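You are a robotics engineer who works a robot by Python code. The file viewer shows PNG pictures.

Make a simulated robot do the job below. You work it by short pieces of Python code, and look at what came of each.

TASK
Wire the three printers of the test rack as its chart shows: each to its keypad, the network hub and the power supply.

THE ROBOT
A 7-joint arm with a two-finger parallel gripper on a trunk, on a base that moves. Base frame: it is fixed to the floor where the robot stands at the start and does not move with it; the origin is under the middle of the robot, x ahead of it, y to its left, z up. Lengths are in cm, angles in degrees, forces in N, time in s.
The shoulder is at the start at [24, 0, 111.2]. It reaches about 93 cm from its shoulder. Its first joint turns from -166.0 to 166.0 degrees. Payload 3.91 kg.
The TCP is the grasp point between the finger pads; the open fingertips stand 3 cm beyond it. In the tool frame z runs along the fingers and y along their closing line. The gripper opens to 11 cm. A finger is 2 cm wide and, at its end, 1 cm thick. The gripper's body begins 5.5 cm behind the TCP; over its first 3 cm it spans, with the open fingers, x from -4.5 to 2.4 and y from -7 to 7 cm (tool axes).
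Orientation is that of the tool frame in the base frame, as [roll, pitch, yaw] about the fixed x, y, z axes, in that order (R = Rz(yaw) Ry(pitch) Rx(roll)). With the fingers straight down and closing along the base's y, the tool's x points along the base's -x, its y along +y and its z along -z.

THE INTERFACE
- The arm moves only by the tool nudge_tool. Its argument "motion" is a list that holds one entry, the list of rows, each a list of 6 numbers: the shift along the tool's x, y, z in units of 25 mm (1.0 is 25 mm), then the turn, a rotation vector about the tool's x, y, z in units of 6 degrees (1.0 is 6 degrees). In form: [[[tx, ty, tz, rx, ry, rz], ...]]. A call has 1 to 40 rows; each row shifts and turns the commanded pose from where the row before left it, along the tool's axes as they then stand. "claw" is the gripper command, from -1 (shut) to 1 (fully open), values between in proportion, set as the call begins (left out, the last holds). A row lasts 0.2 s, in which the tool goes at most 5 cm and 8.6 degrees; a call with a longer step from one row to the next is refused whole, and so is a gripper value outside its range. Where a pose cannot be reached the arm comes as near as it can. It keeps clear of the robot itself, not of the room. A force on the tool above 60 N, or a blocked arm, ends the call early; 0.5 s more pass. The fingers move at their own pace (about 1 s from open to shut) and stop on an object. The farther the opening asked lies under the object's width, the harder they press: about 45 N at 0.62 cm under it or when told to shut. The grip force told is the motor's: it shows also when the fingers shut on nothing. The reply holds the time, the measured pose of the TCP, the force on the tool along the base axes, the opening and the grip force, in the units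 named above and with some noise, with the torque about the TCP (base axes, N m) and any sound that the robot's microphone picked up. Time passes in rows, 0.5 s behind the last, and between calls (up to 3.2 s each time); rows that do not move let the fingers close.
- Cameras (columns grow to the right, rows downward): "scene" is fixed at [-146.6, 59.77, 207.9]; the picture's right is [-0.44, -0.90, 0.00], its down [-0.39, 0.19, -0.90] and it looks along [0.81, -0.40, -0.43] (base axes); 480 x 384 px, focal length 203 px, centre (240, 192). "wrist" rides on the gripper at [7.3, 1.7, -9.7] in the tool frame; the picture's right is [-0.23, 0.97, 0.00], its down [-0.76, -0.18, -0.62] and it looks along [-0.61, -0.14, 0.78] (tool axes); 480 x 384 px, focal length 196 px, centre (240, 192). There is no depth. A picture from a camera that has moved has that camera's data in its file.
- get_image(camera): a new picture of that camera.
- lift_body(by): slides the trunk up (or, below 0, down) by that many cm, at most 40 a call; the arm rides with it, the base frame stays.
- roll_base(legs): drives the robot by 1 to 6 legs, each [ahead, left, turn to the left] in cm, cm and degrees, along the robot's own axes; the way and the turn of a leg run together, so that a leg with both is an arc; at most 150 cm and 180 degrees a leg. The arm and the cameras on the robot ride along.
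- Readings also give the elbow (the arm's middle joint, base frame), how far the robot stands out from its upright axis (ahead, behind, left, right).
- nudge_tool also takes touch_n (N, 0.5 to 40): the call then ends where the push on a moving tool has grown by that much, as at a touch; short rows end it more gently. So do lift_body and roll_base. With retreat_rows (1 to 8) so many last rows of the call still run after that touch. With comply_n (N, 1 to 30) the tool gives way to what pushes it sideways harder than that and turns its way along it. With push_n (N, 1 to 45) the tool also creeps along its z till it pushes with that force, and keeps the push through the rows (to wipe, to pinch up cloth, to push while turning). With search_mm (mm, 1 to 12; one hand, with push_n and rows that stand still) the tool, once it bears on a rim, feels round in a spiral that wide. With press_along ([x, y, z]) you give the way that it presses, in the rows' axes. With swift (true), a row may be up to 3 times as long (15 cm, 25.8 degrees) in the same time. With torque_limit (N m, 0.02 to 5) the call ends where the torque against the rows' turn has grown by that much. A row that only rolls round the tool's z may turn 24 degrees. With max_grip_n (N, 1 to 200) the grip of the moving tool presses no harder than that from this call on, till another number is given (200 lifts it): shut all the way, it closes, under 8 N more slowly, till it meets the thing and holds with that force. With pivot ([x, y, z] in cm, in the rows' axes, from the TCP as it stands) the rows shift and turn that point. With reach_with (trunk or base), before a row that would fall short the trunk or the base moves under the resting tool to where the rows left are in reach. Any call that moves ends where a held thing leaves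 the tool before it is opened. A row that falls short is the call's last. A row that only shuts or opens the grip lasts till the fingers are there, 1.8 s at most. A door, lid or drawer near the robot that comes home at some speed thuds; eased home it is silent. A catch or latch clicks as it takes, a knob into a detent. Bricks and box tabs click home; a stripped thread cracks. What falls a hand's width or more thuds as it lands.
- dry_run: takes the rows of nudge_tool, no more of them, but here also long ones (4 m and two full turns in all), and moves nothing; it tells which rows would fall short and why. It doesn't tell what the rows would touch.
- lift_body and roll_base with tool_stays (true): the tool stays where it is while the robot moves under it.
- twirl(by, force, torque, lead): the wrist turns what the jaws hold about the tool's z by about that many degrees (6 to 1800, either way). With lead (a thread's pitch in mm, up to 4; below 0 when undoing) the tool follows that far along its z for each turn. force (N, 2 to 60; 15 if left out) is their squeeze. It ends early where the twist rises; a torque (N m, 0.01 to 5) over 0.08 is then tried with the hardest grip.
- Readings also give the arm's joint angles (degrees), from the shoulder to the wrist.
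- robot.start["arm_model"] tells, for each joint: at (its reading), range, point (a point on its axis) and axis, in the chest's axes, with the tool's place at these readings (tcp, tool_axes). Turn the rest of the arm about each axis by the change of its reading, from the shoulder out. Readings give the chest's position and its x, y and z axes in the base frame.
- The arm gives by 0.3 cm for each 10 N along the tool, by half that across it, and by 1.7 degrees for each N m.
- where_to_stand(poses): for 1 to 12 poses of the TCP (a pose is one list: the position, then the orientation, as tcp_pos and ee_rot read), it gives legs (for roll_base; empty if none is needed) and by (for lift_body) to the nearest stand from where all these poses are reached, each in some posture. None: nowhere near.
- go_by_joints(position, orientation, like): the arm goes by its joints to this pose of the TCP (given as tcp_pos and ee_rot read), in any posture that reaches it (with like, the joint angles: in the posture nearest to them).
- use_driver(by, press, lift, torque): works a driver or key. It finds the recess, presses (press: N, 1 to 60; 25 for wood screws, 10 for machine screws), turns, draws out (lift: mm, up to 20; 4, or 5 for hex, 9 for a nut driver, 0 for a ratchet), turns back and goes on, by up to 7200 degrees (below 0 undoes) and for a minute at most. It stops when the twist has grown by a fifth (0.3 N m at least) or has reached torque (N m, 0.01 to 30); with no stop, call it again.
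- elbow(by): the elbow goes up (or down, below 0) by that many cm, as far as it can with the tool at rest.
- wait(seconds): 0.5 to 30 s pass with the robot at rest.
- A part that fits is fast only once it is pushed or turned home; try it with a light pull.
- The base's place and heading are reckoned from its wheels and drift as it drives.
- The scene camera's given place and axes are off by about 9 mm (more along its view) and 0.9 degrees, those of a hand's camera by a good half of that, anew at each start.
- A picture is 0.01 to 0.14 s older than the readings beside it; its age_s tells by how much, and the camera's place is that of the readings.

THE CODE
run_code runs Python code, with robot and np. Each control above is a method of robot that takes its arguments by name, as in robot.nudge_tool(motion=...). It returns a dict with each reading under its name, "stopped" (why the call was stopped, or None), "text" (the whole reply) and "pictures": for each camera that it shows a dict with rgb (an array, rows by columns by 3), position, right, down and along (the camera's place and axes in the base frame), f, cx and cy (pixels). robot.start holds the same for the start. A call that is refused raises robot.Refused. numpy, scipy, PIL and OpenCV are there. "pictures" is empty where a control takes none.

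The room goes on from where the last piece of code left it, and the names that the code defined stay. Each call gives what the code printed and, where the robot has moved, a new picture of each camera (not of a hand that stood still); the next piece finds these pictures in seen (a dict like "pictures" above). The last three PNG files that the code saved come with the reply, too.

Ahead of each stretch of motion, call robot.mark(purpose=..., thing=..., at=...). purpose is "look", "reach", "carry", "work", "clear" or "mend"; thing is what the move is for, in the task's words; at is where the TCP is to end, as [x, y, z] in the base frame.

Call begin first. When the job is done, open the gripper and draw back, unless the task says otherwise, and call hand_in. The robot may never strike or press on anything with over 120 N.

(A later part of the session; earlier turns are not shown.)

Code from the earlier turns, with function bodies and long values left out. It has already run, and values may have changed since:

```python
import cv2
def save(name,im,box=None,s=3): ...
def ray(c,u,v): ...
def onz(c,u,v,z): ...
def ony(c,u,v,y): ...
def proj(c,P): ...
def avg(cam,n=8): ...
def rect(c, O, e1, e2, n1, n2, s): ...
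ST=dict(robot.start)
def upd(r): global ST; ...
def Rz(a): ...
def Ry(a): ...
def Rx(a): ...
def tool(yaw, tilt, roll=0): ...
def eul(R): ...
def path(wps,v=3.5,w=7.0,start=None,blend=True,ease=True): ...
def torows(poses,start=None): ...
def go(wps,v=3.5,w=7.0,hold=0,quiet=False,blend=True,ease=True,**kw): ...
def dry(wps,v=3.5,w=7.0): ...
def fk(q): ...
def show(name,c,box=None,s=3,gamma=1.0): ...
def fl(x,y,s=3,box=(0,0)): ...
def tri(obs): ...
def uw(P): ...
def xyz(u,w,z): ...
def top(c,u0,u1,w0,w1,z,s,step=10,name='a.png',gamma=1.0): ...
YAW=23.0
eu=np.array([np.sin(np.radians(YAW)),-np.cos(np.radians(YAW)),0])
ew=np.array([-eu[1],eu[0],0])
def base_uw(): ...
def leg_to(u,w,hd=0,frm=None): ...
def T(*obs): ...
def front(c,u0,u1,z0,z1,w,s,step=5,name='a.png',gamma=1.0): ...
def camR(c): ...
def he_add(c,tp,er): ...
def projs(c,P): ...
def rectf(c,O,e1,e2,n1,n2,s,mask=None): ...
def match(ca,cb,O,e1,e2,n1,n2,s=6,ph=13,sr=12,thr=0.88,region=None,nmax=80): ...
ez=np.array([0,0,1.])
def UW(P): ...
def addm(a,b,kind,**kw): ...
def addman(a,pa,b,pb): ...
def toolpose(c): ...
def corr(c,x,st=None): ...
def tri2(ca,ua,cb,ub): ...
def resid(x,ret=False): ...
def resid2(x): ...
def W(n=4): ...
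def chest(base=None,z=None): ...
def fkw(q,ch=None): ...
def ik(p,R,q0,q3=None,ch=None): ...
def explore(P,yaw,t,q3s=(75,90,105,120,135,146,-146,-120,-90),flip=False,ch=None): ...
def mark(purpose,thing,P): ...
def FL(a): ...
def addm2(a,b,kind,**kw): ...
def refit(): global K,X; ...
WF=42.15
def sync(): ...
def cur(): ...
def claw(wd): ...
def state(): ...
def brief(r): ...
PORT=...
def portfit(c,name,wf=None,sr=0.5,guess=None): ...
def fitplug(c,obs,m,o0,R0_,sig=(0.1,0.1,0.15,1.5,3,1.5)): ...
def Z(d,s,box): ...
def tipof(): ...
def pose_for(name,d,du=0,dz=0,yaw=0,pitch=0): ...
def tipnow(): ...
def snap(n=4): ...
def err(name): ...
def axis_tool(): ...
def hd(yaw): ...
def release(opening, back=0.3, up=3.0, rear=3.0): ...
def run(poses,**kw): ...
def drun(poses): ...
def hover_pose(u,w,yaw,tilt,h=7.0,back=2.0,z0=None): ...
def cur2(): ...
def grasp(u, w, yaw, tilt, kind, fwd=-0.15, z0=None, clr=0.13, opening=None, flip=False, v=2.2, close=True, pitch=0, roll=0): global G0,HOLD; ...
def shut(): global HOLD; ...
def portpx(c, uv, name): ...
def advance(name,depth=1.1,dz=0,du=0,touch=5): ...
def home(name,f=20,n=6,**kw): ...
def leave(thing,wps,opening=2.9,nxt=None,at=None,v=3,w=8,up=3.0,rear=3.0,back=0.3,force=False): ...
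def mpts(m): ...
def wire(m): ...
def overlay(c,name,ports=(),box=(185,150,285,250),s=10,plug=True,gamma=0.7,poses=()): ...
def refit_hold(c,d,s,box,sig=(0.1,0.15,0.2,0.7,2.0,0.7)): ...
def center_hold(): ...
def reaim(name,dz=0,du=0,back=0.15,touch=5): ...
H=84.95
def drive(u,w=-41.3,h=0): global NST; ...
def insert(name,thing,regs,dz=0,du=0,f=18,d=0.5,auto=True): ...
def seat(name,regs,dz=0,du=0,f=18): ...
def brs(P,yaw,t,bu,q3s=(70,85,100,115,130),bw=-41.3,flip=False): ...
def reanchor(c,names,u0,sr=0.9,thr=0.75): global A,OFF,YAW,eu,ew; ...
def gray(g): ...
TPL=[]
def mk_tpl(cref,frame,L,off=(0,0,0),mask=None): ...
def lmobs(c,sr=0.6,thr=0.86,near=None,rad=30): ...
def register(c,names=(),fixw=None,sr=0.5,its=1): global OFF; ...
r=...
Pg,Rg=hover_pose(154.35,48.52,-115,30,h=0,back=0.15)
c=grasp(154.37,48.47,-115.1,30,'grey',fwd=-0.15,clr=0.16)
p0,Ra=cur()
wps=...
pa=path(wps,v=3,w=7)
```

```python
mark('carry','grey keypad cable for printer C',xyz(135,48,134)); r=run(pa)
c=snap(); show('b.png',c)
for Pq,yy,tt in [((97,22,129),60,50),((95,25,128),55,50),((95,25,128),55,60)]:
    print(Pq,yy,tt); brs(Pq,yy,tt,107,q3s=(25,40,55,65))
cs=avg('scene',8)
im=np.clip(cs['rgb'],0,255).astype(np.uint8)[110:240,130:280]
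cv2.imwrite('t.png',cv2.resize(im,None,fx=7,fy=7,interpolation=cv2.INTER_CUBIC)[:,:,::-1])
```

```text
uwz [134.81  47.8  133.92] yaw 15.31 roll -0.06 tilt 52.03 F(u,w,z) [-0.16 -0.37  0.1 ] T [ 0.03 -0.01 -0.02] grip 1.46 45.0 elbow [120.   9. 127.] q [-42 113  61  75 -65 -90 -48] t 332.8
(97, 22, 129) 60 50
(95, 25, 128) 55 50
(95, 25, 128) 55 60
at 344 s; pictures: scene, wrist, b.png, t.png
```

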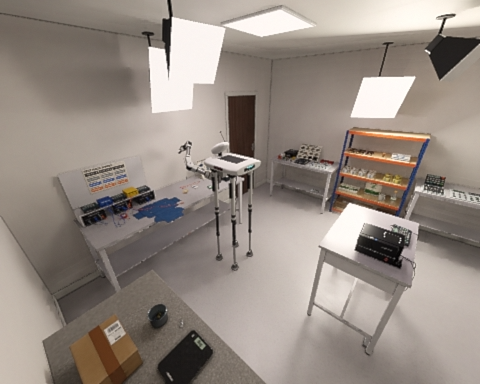

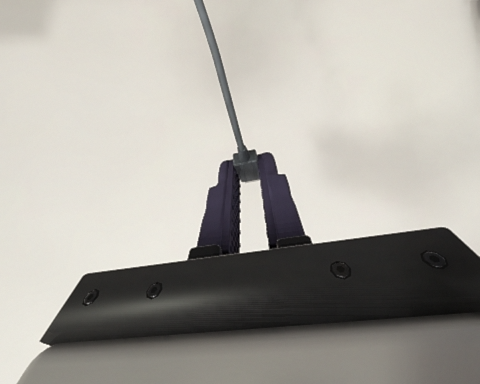

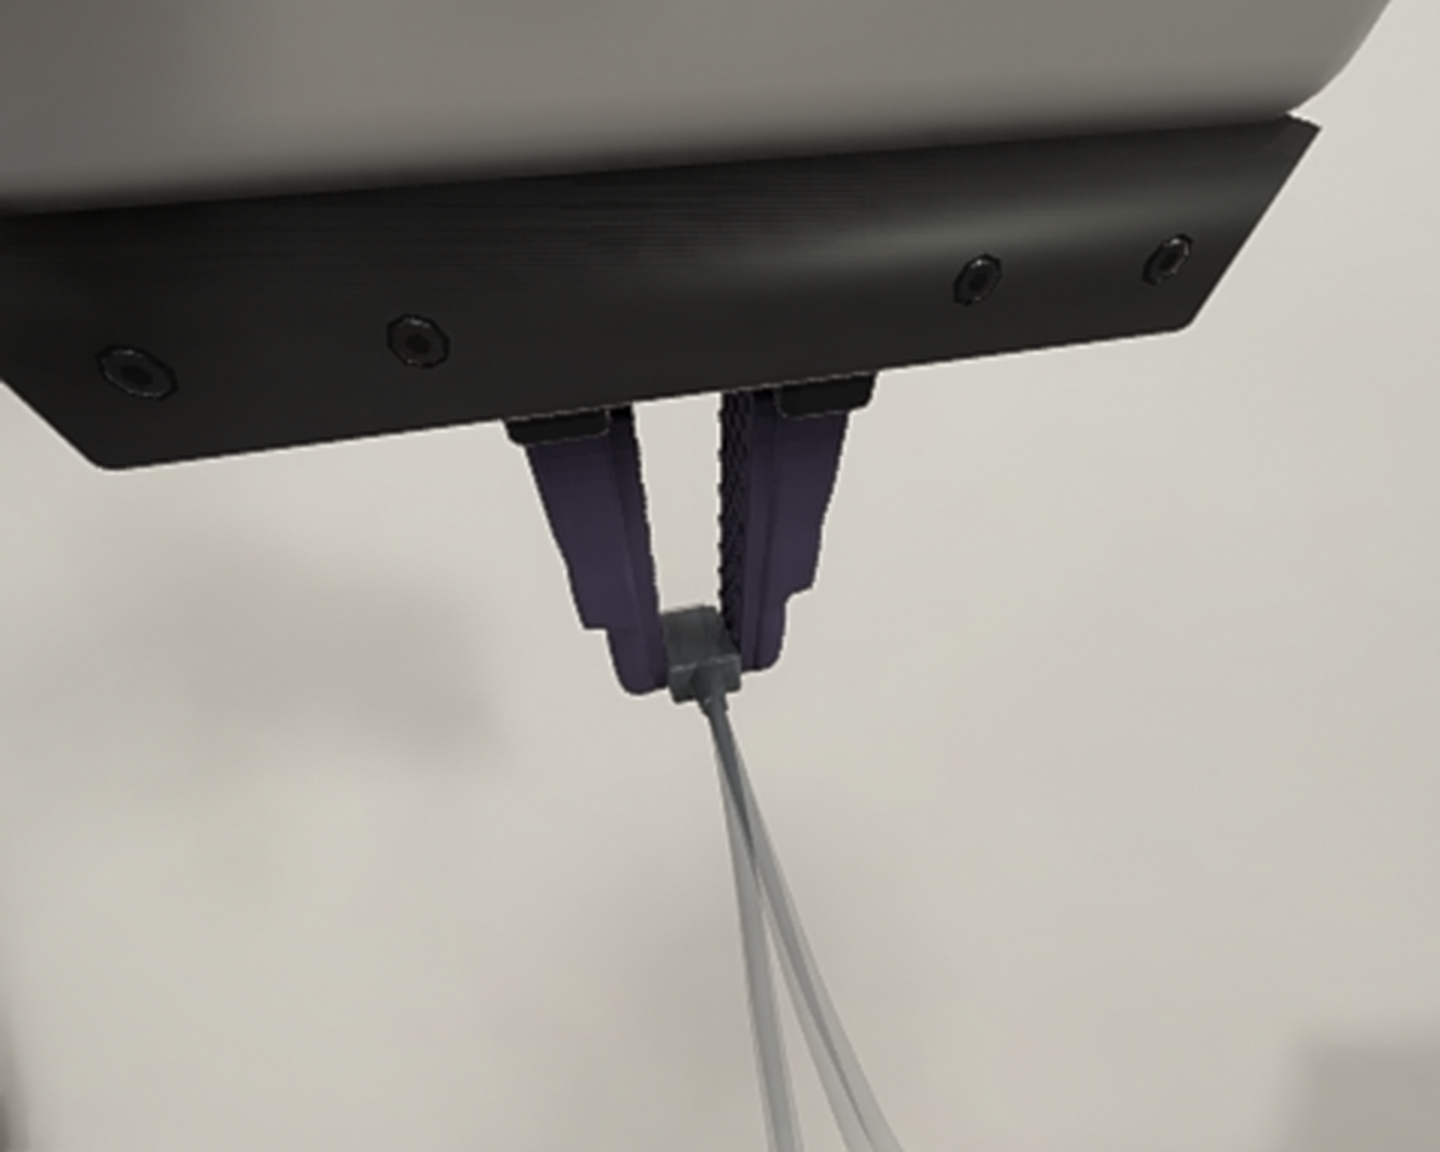

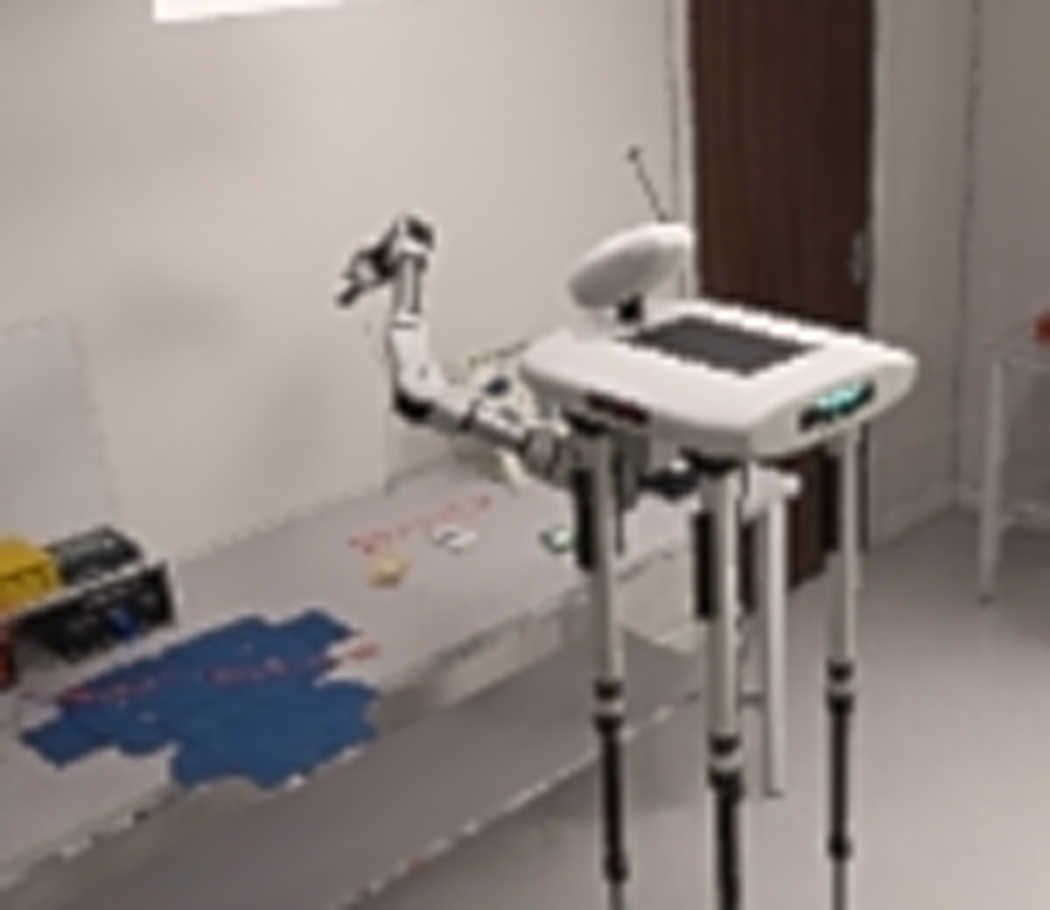

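```python
sh=32
def lay(sh,h1,h2,u1=96,w1=24):
    return [(xyz(u1+sh+1,w1+8,133),tool(YAW+h1-12,52)),(xyz(u1+sh,w1,129),tool(YAW+h1,52)),(xyz((u1+70)/2+sh,(w1+30)/2,112),tool(YAW+h2,42)),(xyz(70+sh,30,97),tool(YAW+25,31)),(xyz(68.5+sh,33,93),tool(YAW,30))]
for h1,h2,u1,w1 in [(55,55,96,24),(45,55,96,22),(40,50,92,18),(35,45,90,16)]:
    print(h1,h2,u1,w1); drun(path(lay(sh,h1,h2,u1,w1),v=3,w=7))
```

```text
55 55 96 24
every row is in reach
45 55 96 22
every row is in reach
40 50 92 18
every row is in reach
35 45 90 16
every row is in reach
at 350 s; pictures: scene, wrist
```

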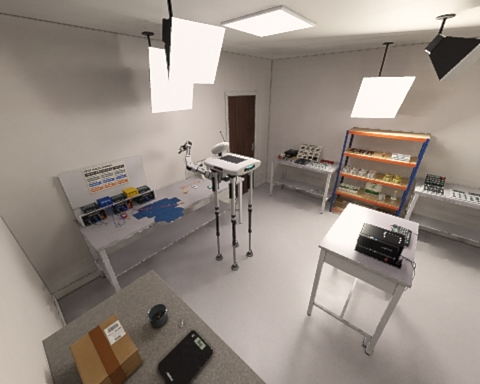

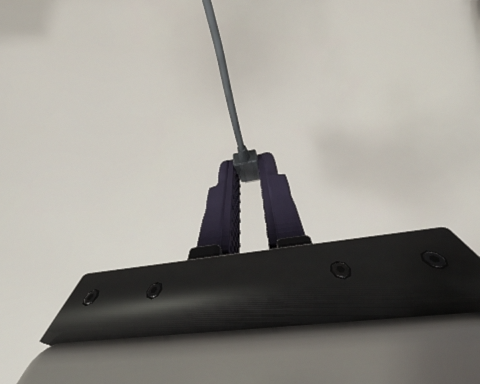

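```python
mark('carry','grey keypad cable for printer C',xyz(102,48,134))
r=drive(106.5,-41.3,0)
if not r['stopped']:
    Pp,Rp_=pose_for('Ck',4.0)
    wps=lay(0,50,56,95,22)[:-1]+[(Pp-1*ew+0.5*ez,Rp_),(Pp,Rp_)]
    pa=path(wps,v=2.6,w=6)
    if drun(pa):
        mark('carry','grey keypad plug to printer C',Pp); r=run(pa)
        c=snap(); register(c,['Ck','Cp'],sr=0.9,its=3); print(err('Ck')); overlay(c,'a.png',['Ck']); show('b.png',c)
```

```text
uwz [100.46  48.47 134.01] yaw 16.28 roll -0.07 tilt 52.11 F(u,w,z) [-0.77  0.22 -0.2 ] T [ 0.    0.01 -0.02] grip 1.46 44.9 elbow [ 87.   9. 127.] q [-42 113  61  75 -65 -90 -47] t 353.8
base [106.28 -41.04   0.64]
every row is in reach
uwz [68.45 34.37 92.78] yaw 0.20 roll -0.09 tilt 29.36 F(u,w,z) [-0.09 -0.72  0.  ] T [ 0.01 -0.02  0.01] grip 1.46 44.6 elbow [103.  18. 103.] q [   1   75  -75   90   45 -100   78] t 364.5
OFF [ 0.96  0.42 -0.18  0.01 -0.  ] n 1 1 rms px 0.16
[-0.58 -4.58  0.32]
at 364 s; pictures: scene, wrist, a.png, b.png
```

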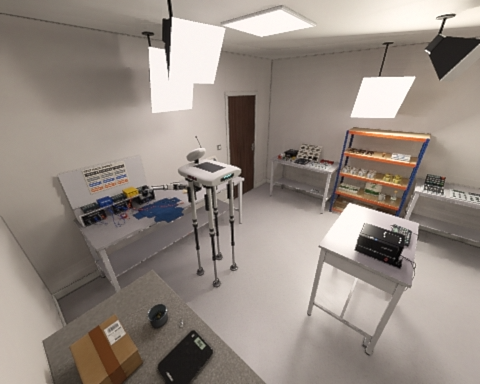

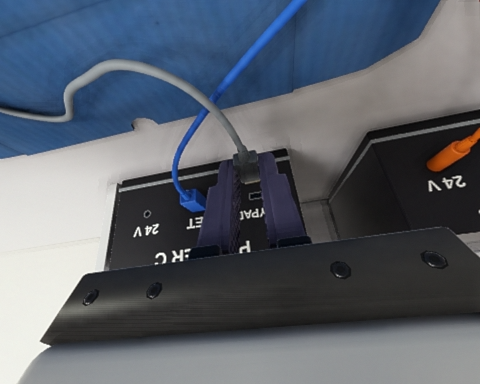

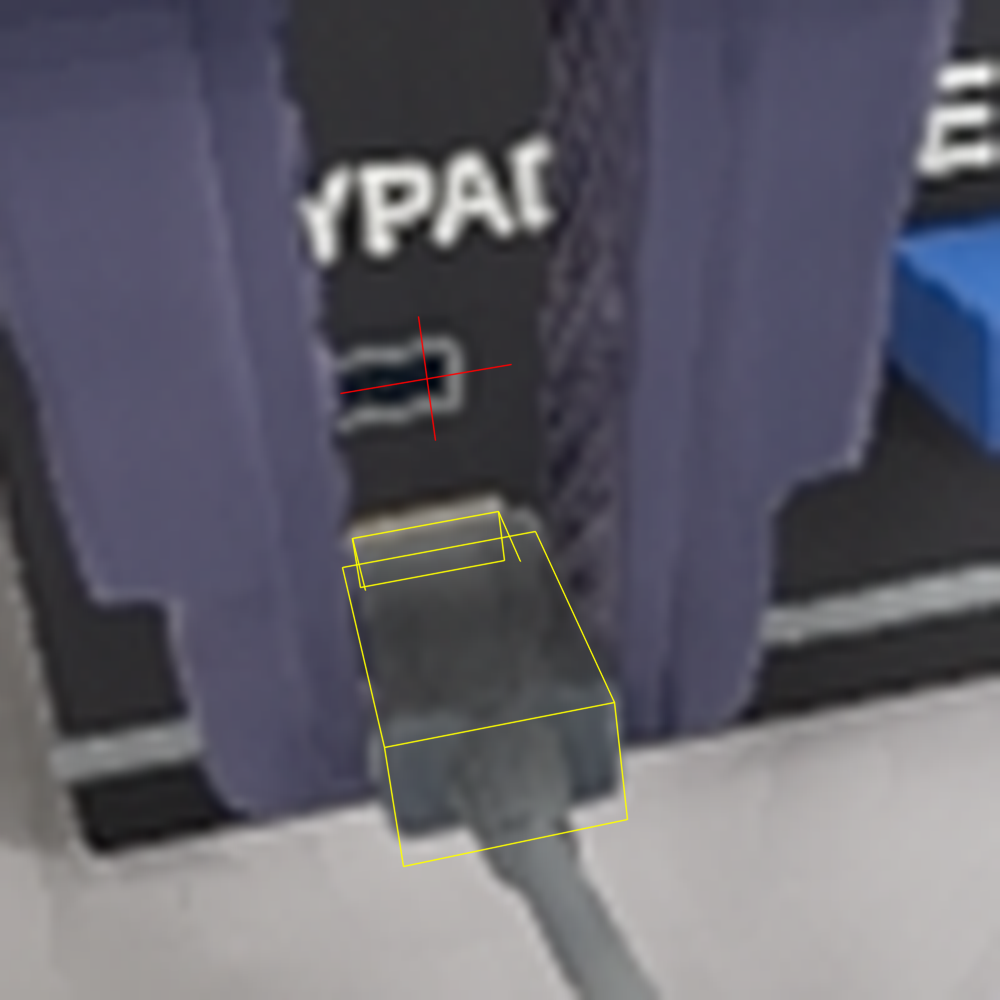

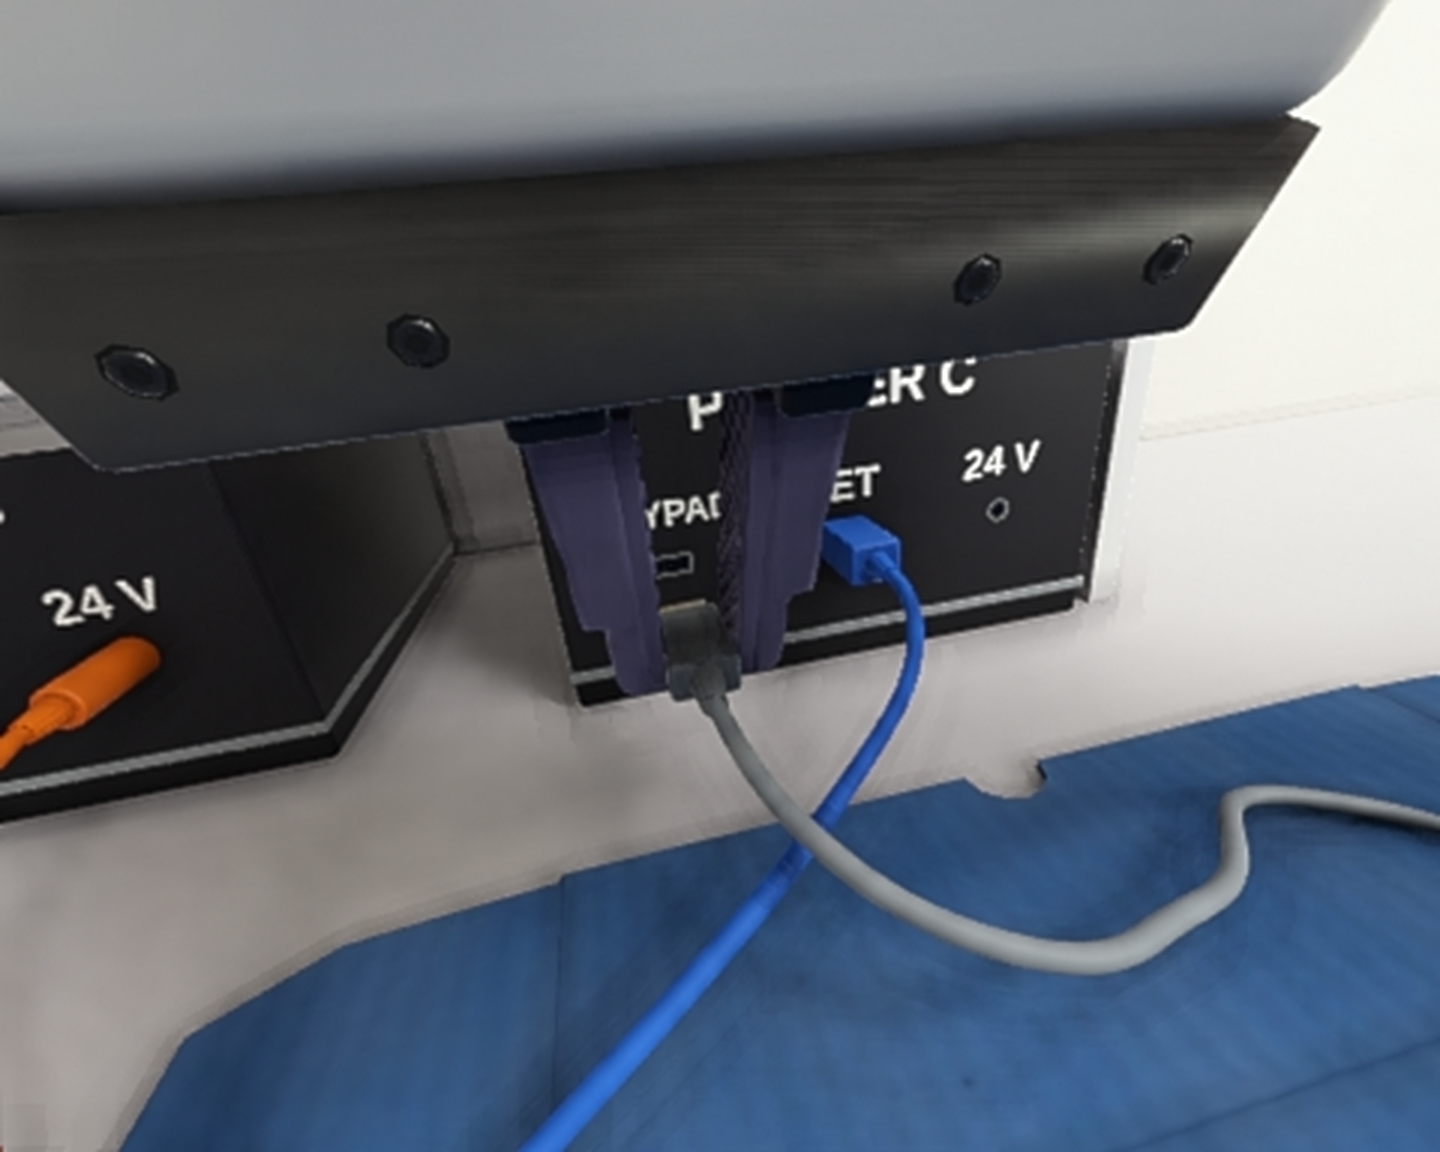

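```python
print([ (k if not isinstance(k,tuple) else k) for k in (TPL.keys() if isinstance(TPL,dict) else [t[:2] for t in TPL])] if True else '')
for wf in (-0.8,-0.4,0,0.4):
    print(wf,[portfit(c,n,wf=WF+wf,sr=1.2,guess=(PORT[n][0]+0.5,PORT[n][1])) for n in ('Ck','Cp')])
```

```text
[(10.900000000000002, 91.6), (13.3, 91.6), (18.1, 91.6), (14.700000000000001, 94.7), (38.9, 91.6), (41.300000000000004, 91.6), (46.1, 91.6), (52.1, 91.6), (42.7, 94.7), (46.1, 94.7), (49.5, 94.7), (66.89999999999999, 91.6), (69.3, 91.6), (74.1, 91.6), (80.1, 91.6), (70.69999999999999, 94.7), (74.1, 94.7), (77.5, 94.7), (13.900000000000002, 100.1), (41.9, 100.1), (44.5, 100.1), (69.89999999999999, 100.1), (72.5, 100.1), (32.1, 102.1), (35.9, 102.1), (30.5, 104), (34.5, 104), (24.1, 91.6)]
code26:12: RuntimeWarning: Mean of empty slice.
  t=g[40+i-b:40+i+b+1,40+j-a:40+j+a+1]; t=t-t.mean()
numpy/_core/_methods.py:144: RuntimeWarning: invalid value encountered in divide
  ret = ret.dtype.type(ret / rcount)
-0.8 [array([68.59, 90.18,  0.61]), array([80.15, 90.18,  0.96])]
-0.4 [array([68.62, 90.03,  0.63]), array([80.44, 90.02,  0.96])]
0 [array([68.65, 89.87,  0.66]), array([80.73, 89.86,  0.94])]
0.4 [array([68.68, 89.72,  0.67]), array([81.02, 89.71,  0.92])]
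at 364 s; pictures: none, as the robot has not moved
```

```python
OFF=np.array([0.54,-0.12,0.03])
for th in (0.86,0.75):
    print([(q,(uv-proj(c,xyz(q[0]+OFF[0],WF+OFF[1],q[1]+OFF[2]))).round(2)) for q,uv,s_ in lmobs(c,sr=0.5,thr=th,near=68)])
refit_hold(c,dict(tTR=(497,495),TFR=(534,510),TRL=(380,724),TRR=(610,678),BRL=(395,838),BRR=(621,792)),10,(185,150),sig=(0.15,0.05,0.25,0.5,1.0,0.5))
print(err('Ck')); overlay(c,'a.png',['Ck'])
im=np.asarray(c['rgb'],float)[::-1,::-1].clip(0,255).astype(np.uint8); im=cv2.resize(im,None,fx=3,fy=3,interpolation=cv2.INTER_CUBIC)
for n in ('Bp','Ck','Cn','Cp'):
    q=proj(c,xyz(PORT[n][0]+OFF[0],WF+OFF[1],PORT[n][1]+OFF[2])); x,y=(479-q[0]+0.5)*3-0.5,(383-q[1]+0.5)*3-0.5
    cv2.drawMarker(im,(int(round(x)),int(round(y))),(255,0,0),cv2.MARKER_CROSS,30,1)
cv2.imwrite('b.png',im[380:800,:,::-1])
```

```text
[((52.1, 91.6), array([ 0.87, -0.53])), ((80.1, 91.6), array([-0.49, -0.56]))]
[((52.1, 91.6), array([ 0.87, -0.53])), ((69.3, 91.6), array([ 0.44, -0.42])), ((80.1, 91.6), array([-0.49, -0.56])), ((77.5, 94.7), array([-0.45, -1.02]))]
fit d(f,l,v,roll,pitch-down,yaw) [ 0.08  0.    0.14  0.06  0.19 -0.17] res px [ 0.1  0.2  0.2 -0.1  0.1  0.2  0.1  0.1 -0.3 -0.2 -0.1 -0.3]
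hold [ 1.19 -0.04  2.32] tilt for level plug 29.8 side -0.2
[-0.15 -3.95  0.24]
at 364 s; pictures: a.png, b.png
```

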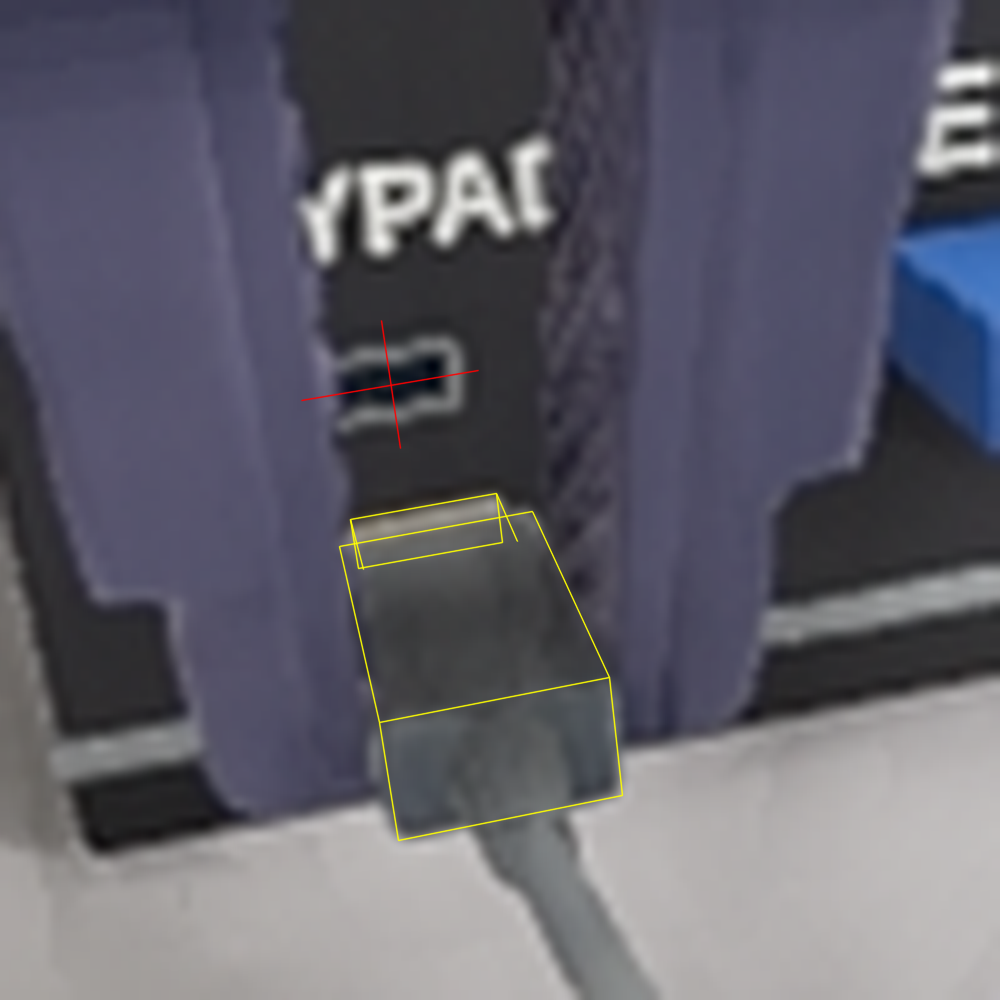

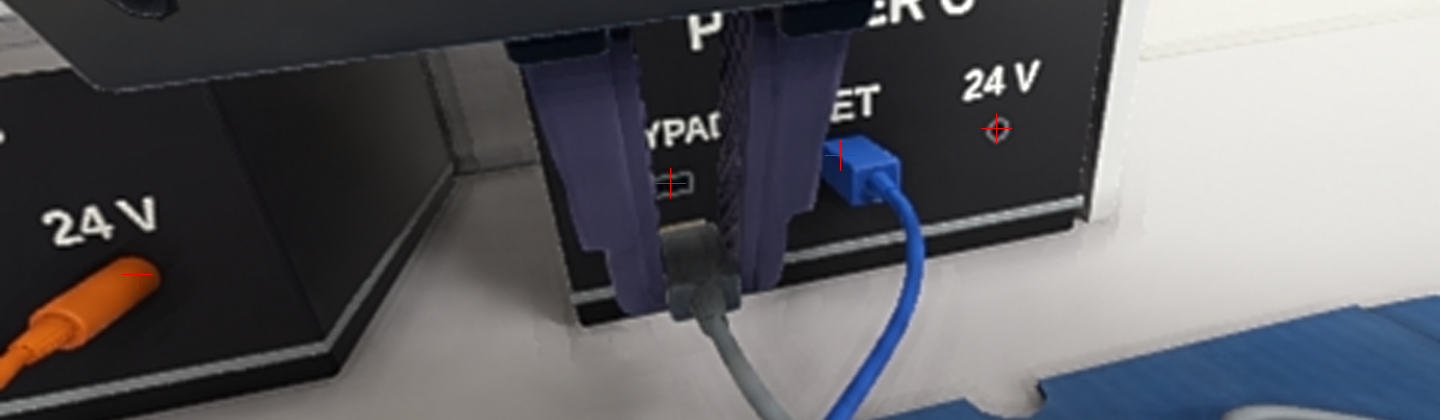

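```python
register(c,['Cp'],fixw=0.2,sr=0.4); print(err('Ck'))
c=insert('Ck','grey keypad plug into printer C',['Cp'],dz=0.02,auto=False)
```

```text
OFF [ 0.52 -0.18  0.03  0.06  0.02] n 2 1 rms px 0.24
[-0.14 -3.89  0.24]
OFF [ 0.6  -0.05 -0.    0.09 -0.01] n 3 1 rms px 0.29
near [ 0.01 -0.67  0.07]
at 366 s; pictures: scene, wrist, b.png
```

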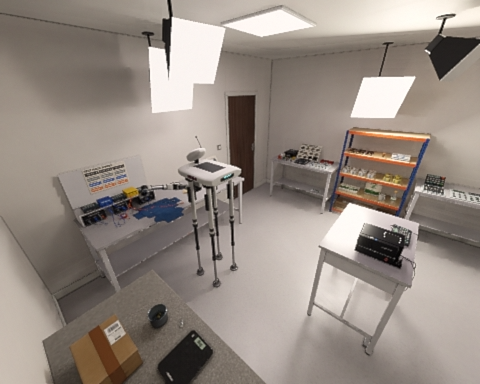

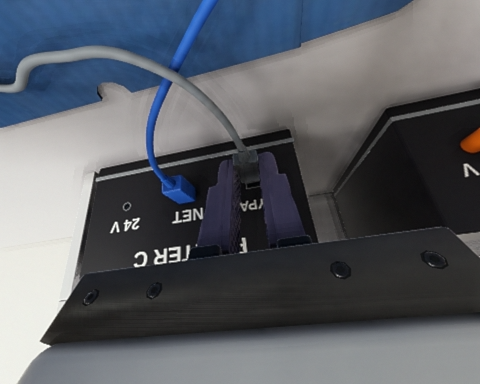

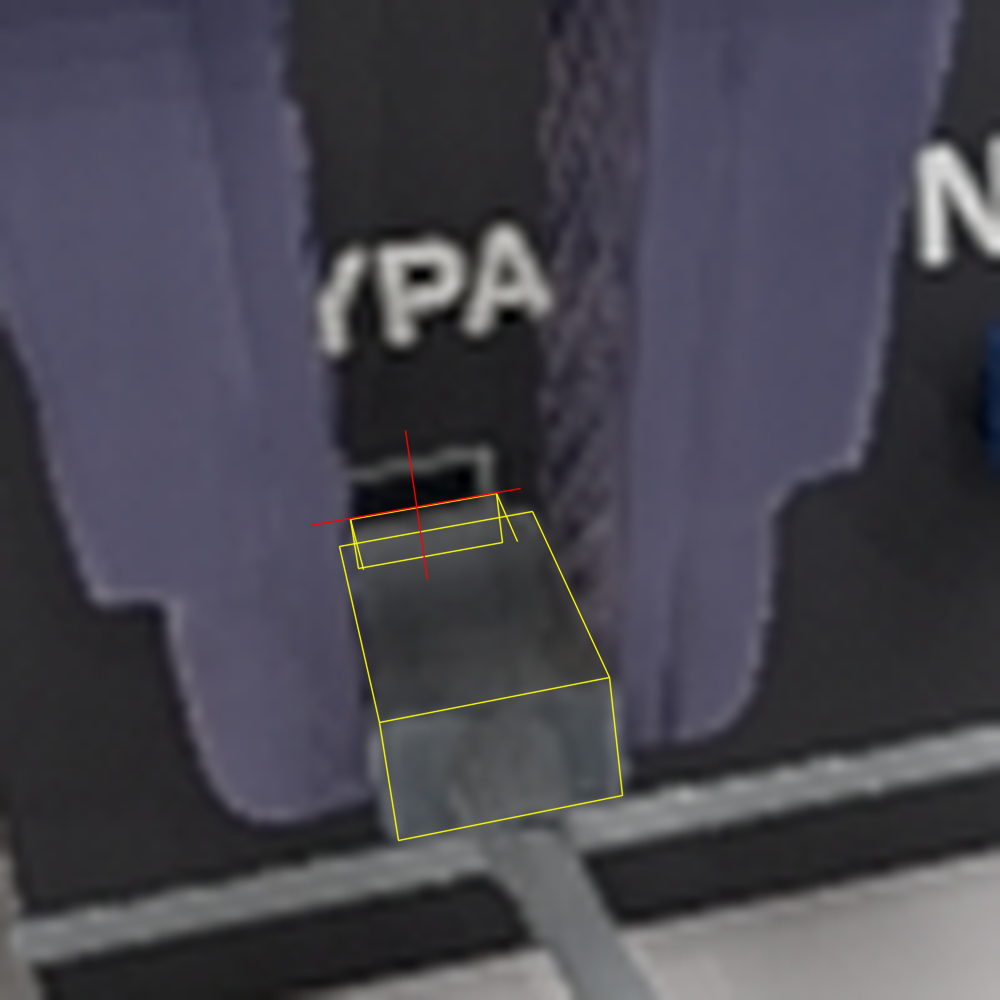

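```python
c=seat('Ck',['Cp'],0.06,-0.02,18)
```

```text
uwz [68.64 38.55 92.49] yaw -0.22 roll -0.17 tilt 29.88 F(u,w,z) [-1.43  1.48  1.8 ] T [0.04 0.02 0.03] grip 1.46 44.8 elbow [102.  18. 103.] q [  0  76 -74  82  44 -96  74] t 367.3
stopped in row 5: the force on the tool  []
OFF [ 0.74 -0.08 -0.07 -0.06  0.02] n 3 1 rms px 0.21
touch [-0.13  0.21  0.09]
uwz [68.64 39.07 92.67] yaw 0.12 roll -0.90 tilt 29.17 F(u,w,z) [ 0.29 -0.34  1.8 ] T [0.05 0.02 0.02] grip 1.46 45.7 elbow [102.  18. 103.] q [ -1  75 -72  80  43 -96  71] t 380.4
   STOPPED stopped in row 3: it sank and bears again, or is held from two sides; the commanded pose is now the measured one
   > mean force: [-5.74, -6.35, 0.51]
   > the tool went since the first touch: [0.49, 0.19, 0.0]
   > heard: snap
   > stopped in row 3: it sank and bears again, or is held from two sides; the commanded pose is now the measured one
err [-0.12  0.7   0.22]
OFF [ 0.75 -0.16  0.08 -0.09  0.03] n 3 1 rms px 0.21
home [-0.13  0.78  0.08]
at 380 s; pictures: scene, wrist, a.png
```

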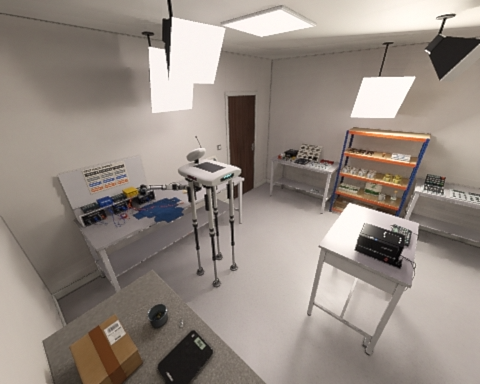

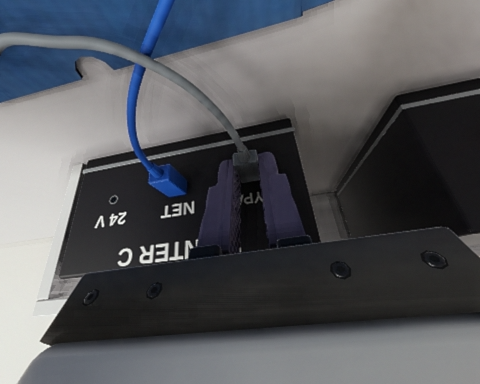

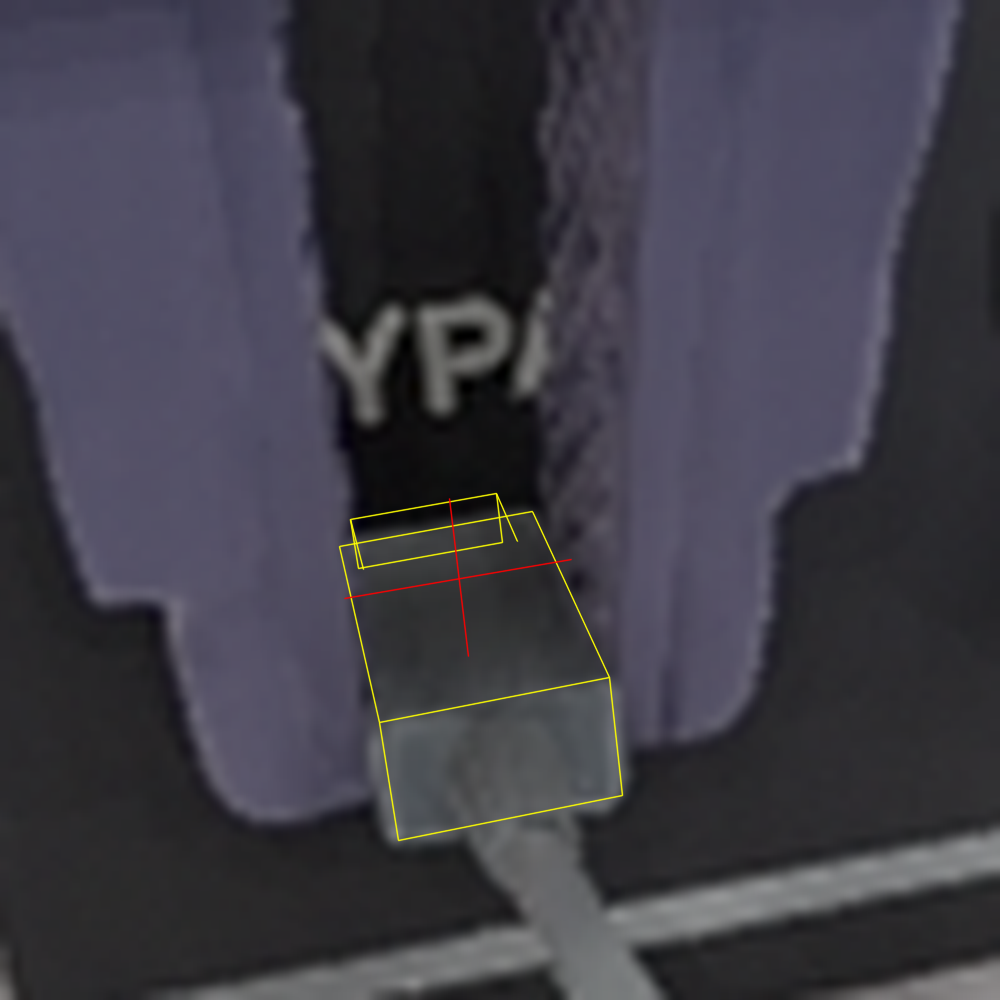

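```python
Ph,Rh=hover_pose(127,40.6,88,27,h=7,back=2.5)
wps=[(xyz(82,30,99),tool(YAW+12,29)),(xyz(110,34,100),tool(YAW+58,28)),(Ph,Rh)]
c=leave('grey keypad plug in printer C',wps,opening=2.7,nxt='orange power cable for printer C',at=Ph,up=3,rear=3,back=0.05,v=3.3)
if c is not None:
    top(c,120,132,36,48,H+0.57,80,1,'t.png'); show('b.png',c)
```

```text
every row is in reach
uwz [69.6  35.92 95.4 ] yaw 0.69 roll -0.77 tilt 29.21 F(u,w,z) [0.47 0.34 0.8 ] T [ 0.01 -0.03  0.01] grip 2.65 0.0 elbow [103.  18. 103.] q [   1   75  -71   88   44 -102   73] t 382.6
uwz [129.57  40.47  95.3 ] yaw 88.01 roll 0.33 tilt 27.13 F(u,w,z) [-0.83 -0.41  0.2 ] T [-0.02  0.01  0.  ] grip 2.65 0.2 elbow [134.   6. 105.] q [  56   78  -63   58   93 -105  -84] t 387.3
at 387 s; pictures: scene, wrist, t.png, b.png
```

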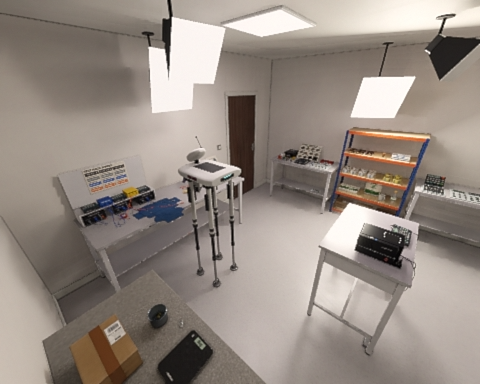

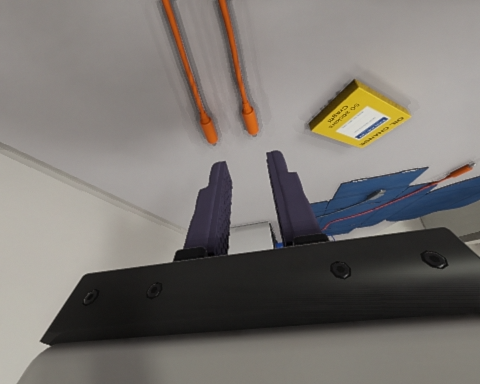

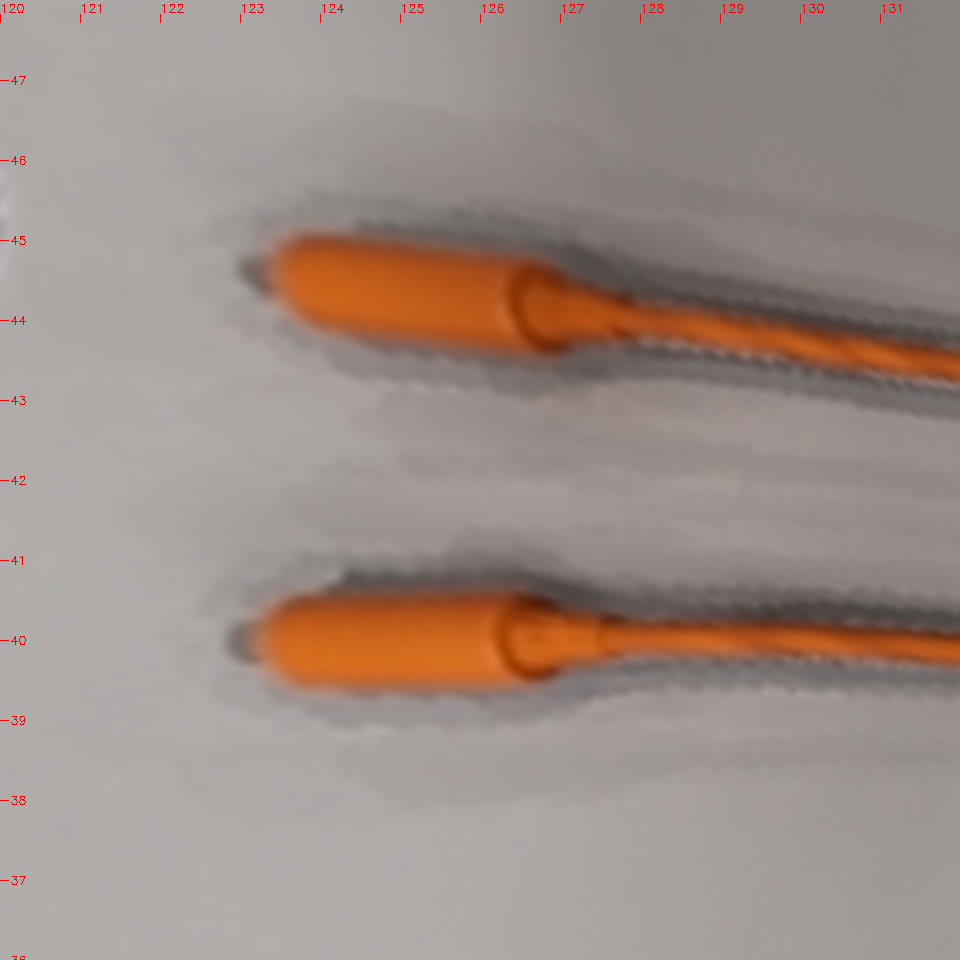

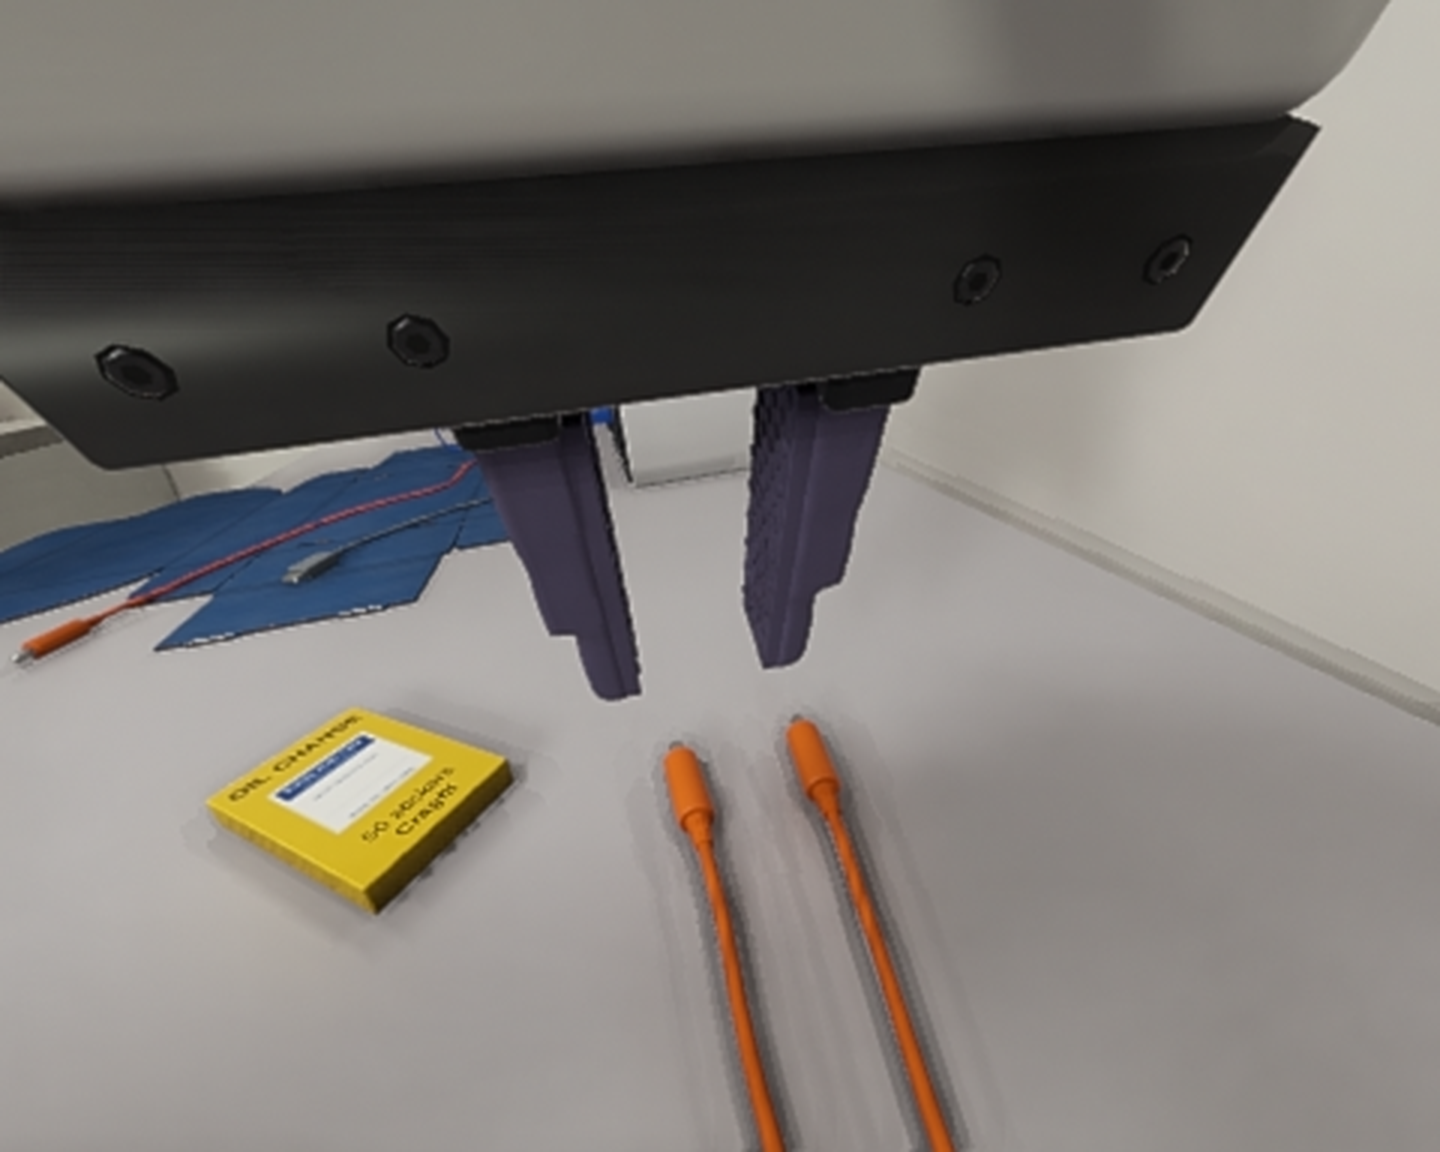

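```python
top(c,80,110,0,30,H+1.0,30,2,'t.png')
mark('reach','orange power plug for printer C',xyz(126.6,40,H+3.25))
c=grasp(126.6,40.02,91.3,27,'orange',fwd=0.05,clr=0.1)
center_hold()
if abs(ST['grip_width']-1.02)<0.12:
    Pp,Rp_=pose_for('Cp',3.0)
    p0,Ra=cur()
    wps=[(p0+5*ez-2*eu,Ra),(xyz(104,36,95.5),tool(YAW+52,27)),(xyz(86,31,94.5),tool(YAW+10,27)),(Pp-1.5*ew+0.2*ez,Rp_),(Pp,Rp_)]
    pa=path(wps,v=2.8,w=7)
    if drun(pa):
        mark('carry','orange power plug to printer C',Pp); r=run(pa)
        c=snap(); register(c,['Cp'],fixw=0.25,sr=0.5,its=2); print(err('Cp')); overlay(c,'a.png',['Cp']); show('b.png',c)
```

```text
uwz [126.62  40.07  88.19] yaw 91.17 roll 0.11 tilt 26.88 F(u,w,z) [ 0.28 -0.12  0.5 ] T [-0.01  0.    0.03] grip 2.65 0.1 elbow [133.   5. 101.] q [  57   72  -67   64   90 -100  -85] t 388.7
uwz [126.62  40.05  88.2 ] yaw 91.15 roll 0.11 tilt 26.87 F(u,w,z) [ 0.34 -0.47  0.2 ] T [-0.02 -0.01  0.  ] grip 0.99 44.5 elbow [133.   5. 101.] q [  57   72  -67   64   90 -100  -85] t 389.9
   > mean force: [0.05, 0.18, 0.03]
hold [1.19 0.03 2.4 ]
every row is in reach
uwz [80.87 35.24 92.48] yaw 0.34 roll -0.15 tilt 27.24 F(u,w,z) [ 0.32 -0.03 -0.8 ] T [ 0.01 -0.    0.01] grip 0.99 45.2 elbow [114.  16. 100.] q [  19   71  -75  104   46 -102   72] t 394.4
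OFF [ 0.66 -0.31 -0.   -0.02 -0.02] n 3 0 rms px 0.09
[ 0.13 -2.96 -0.04]
at 397 s; pictures: scene, wrist, t.png, a.png, b.png
```

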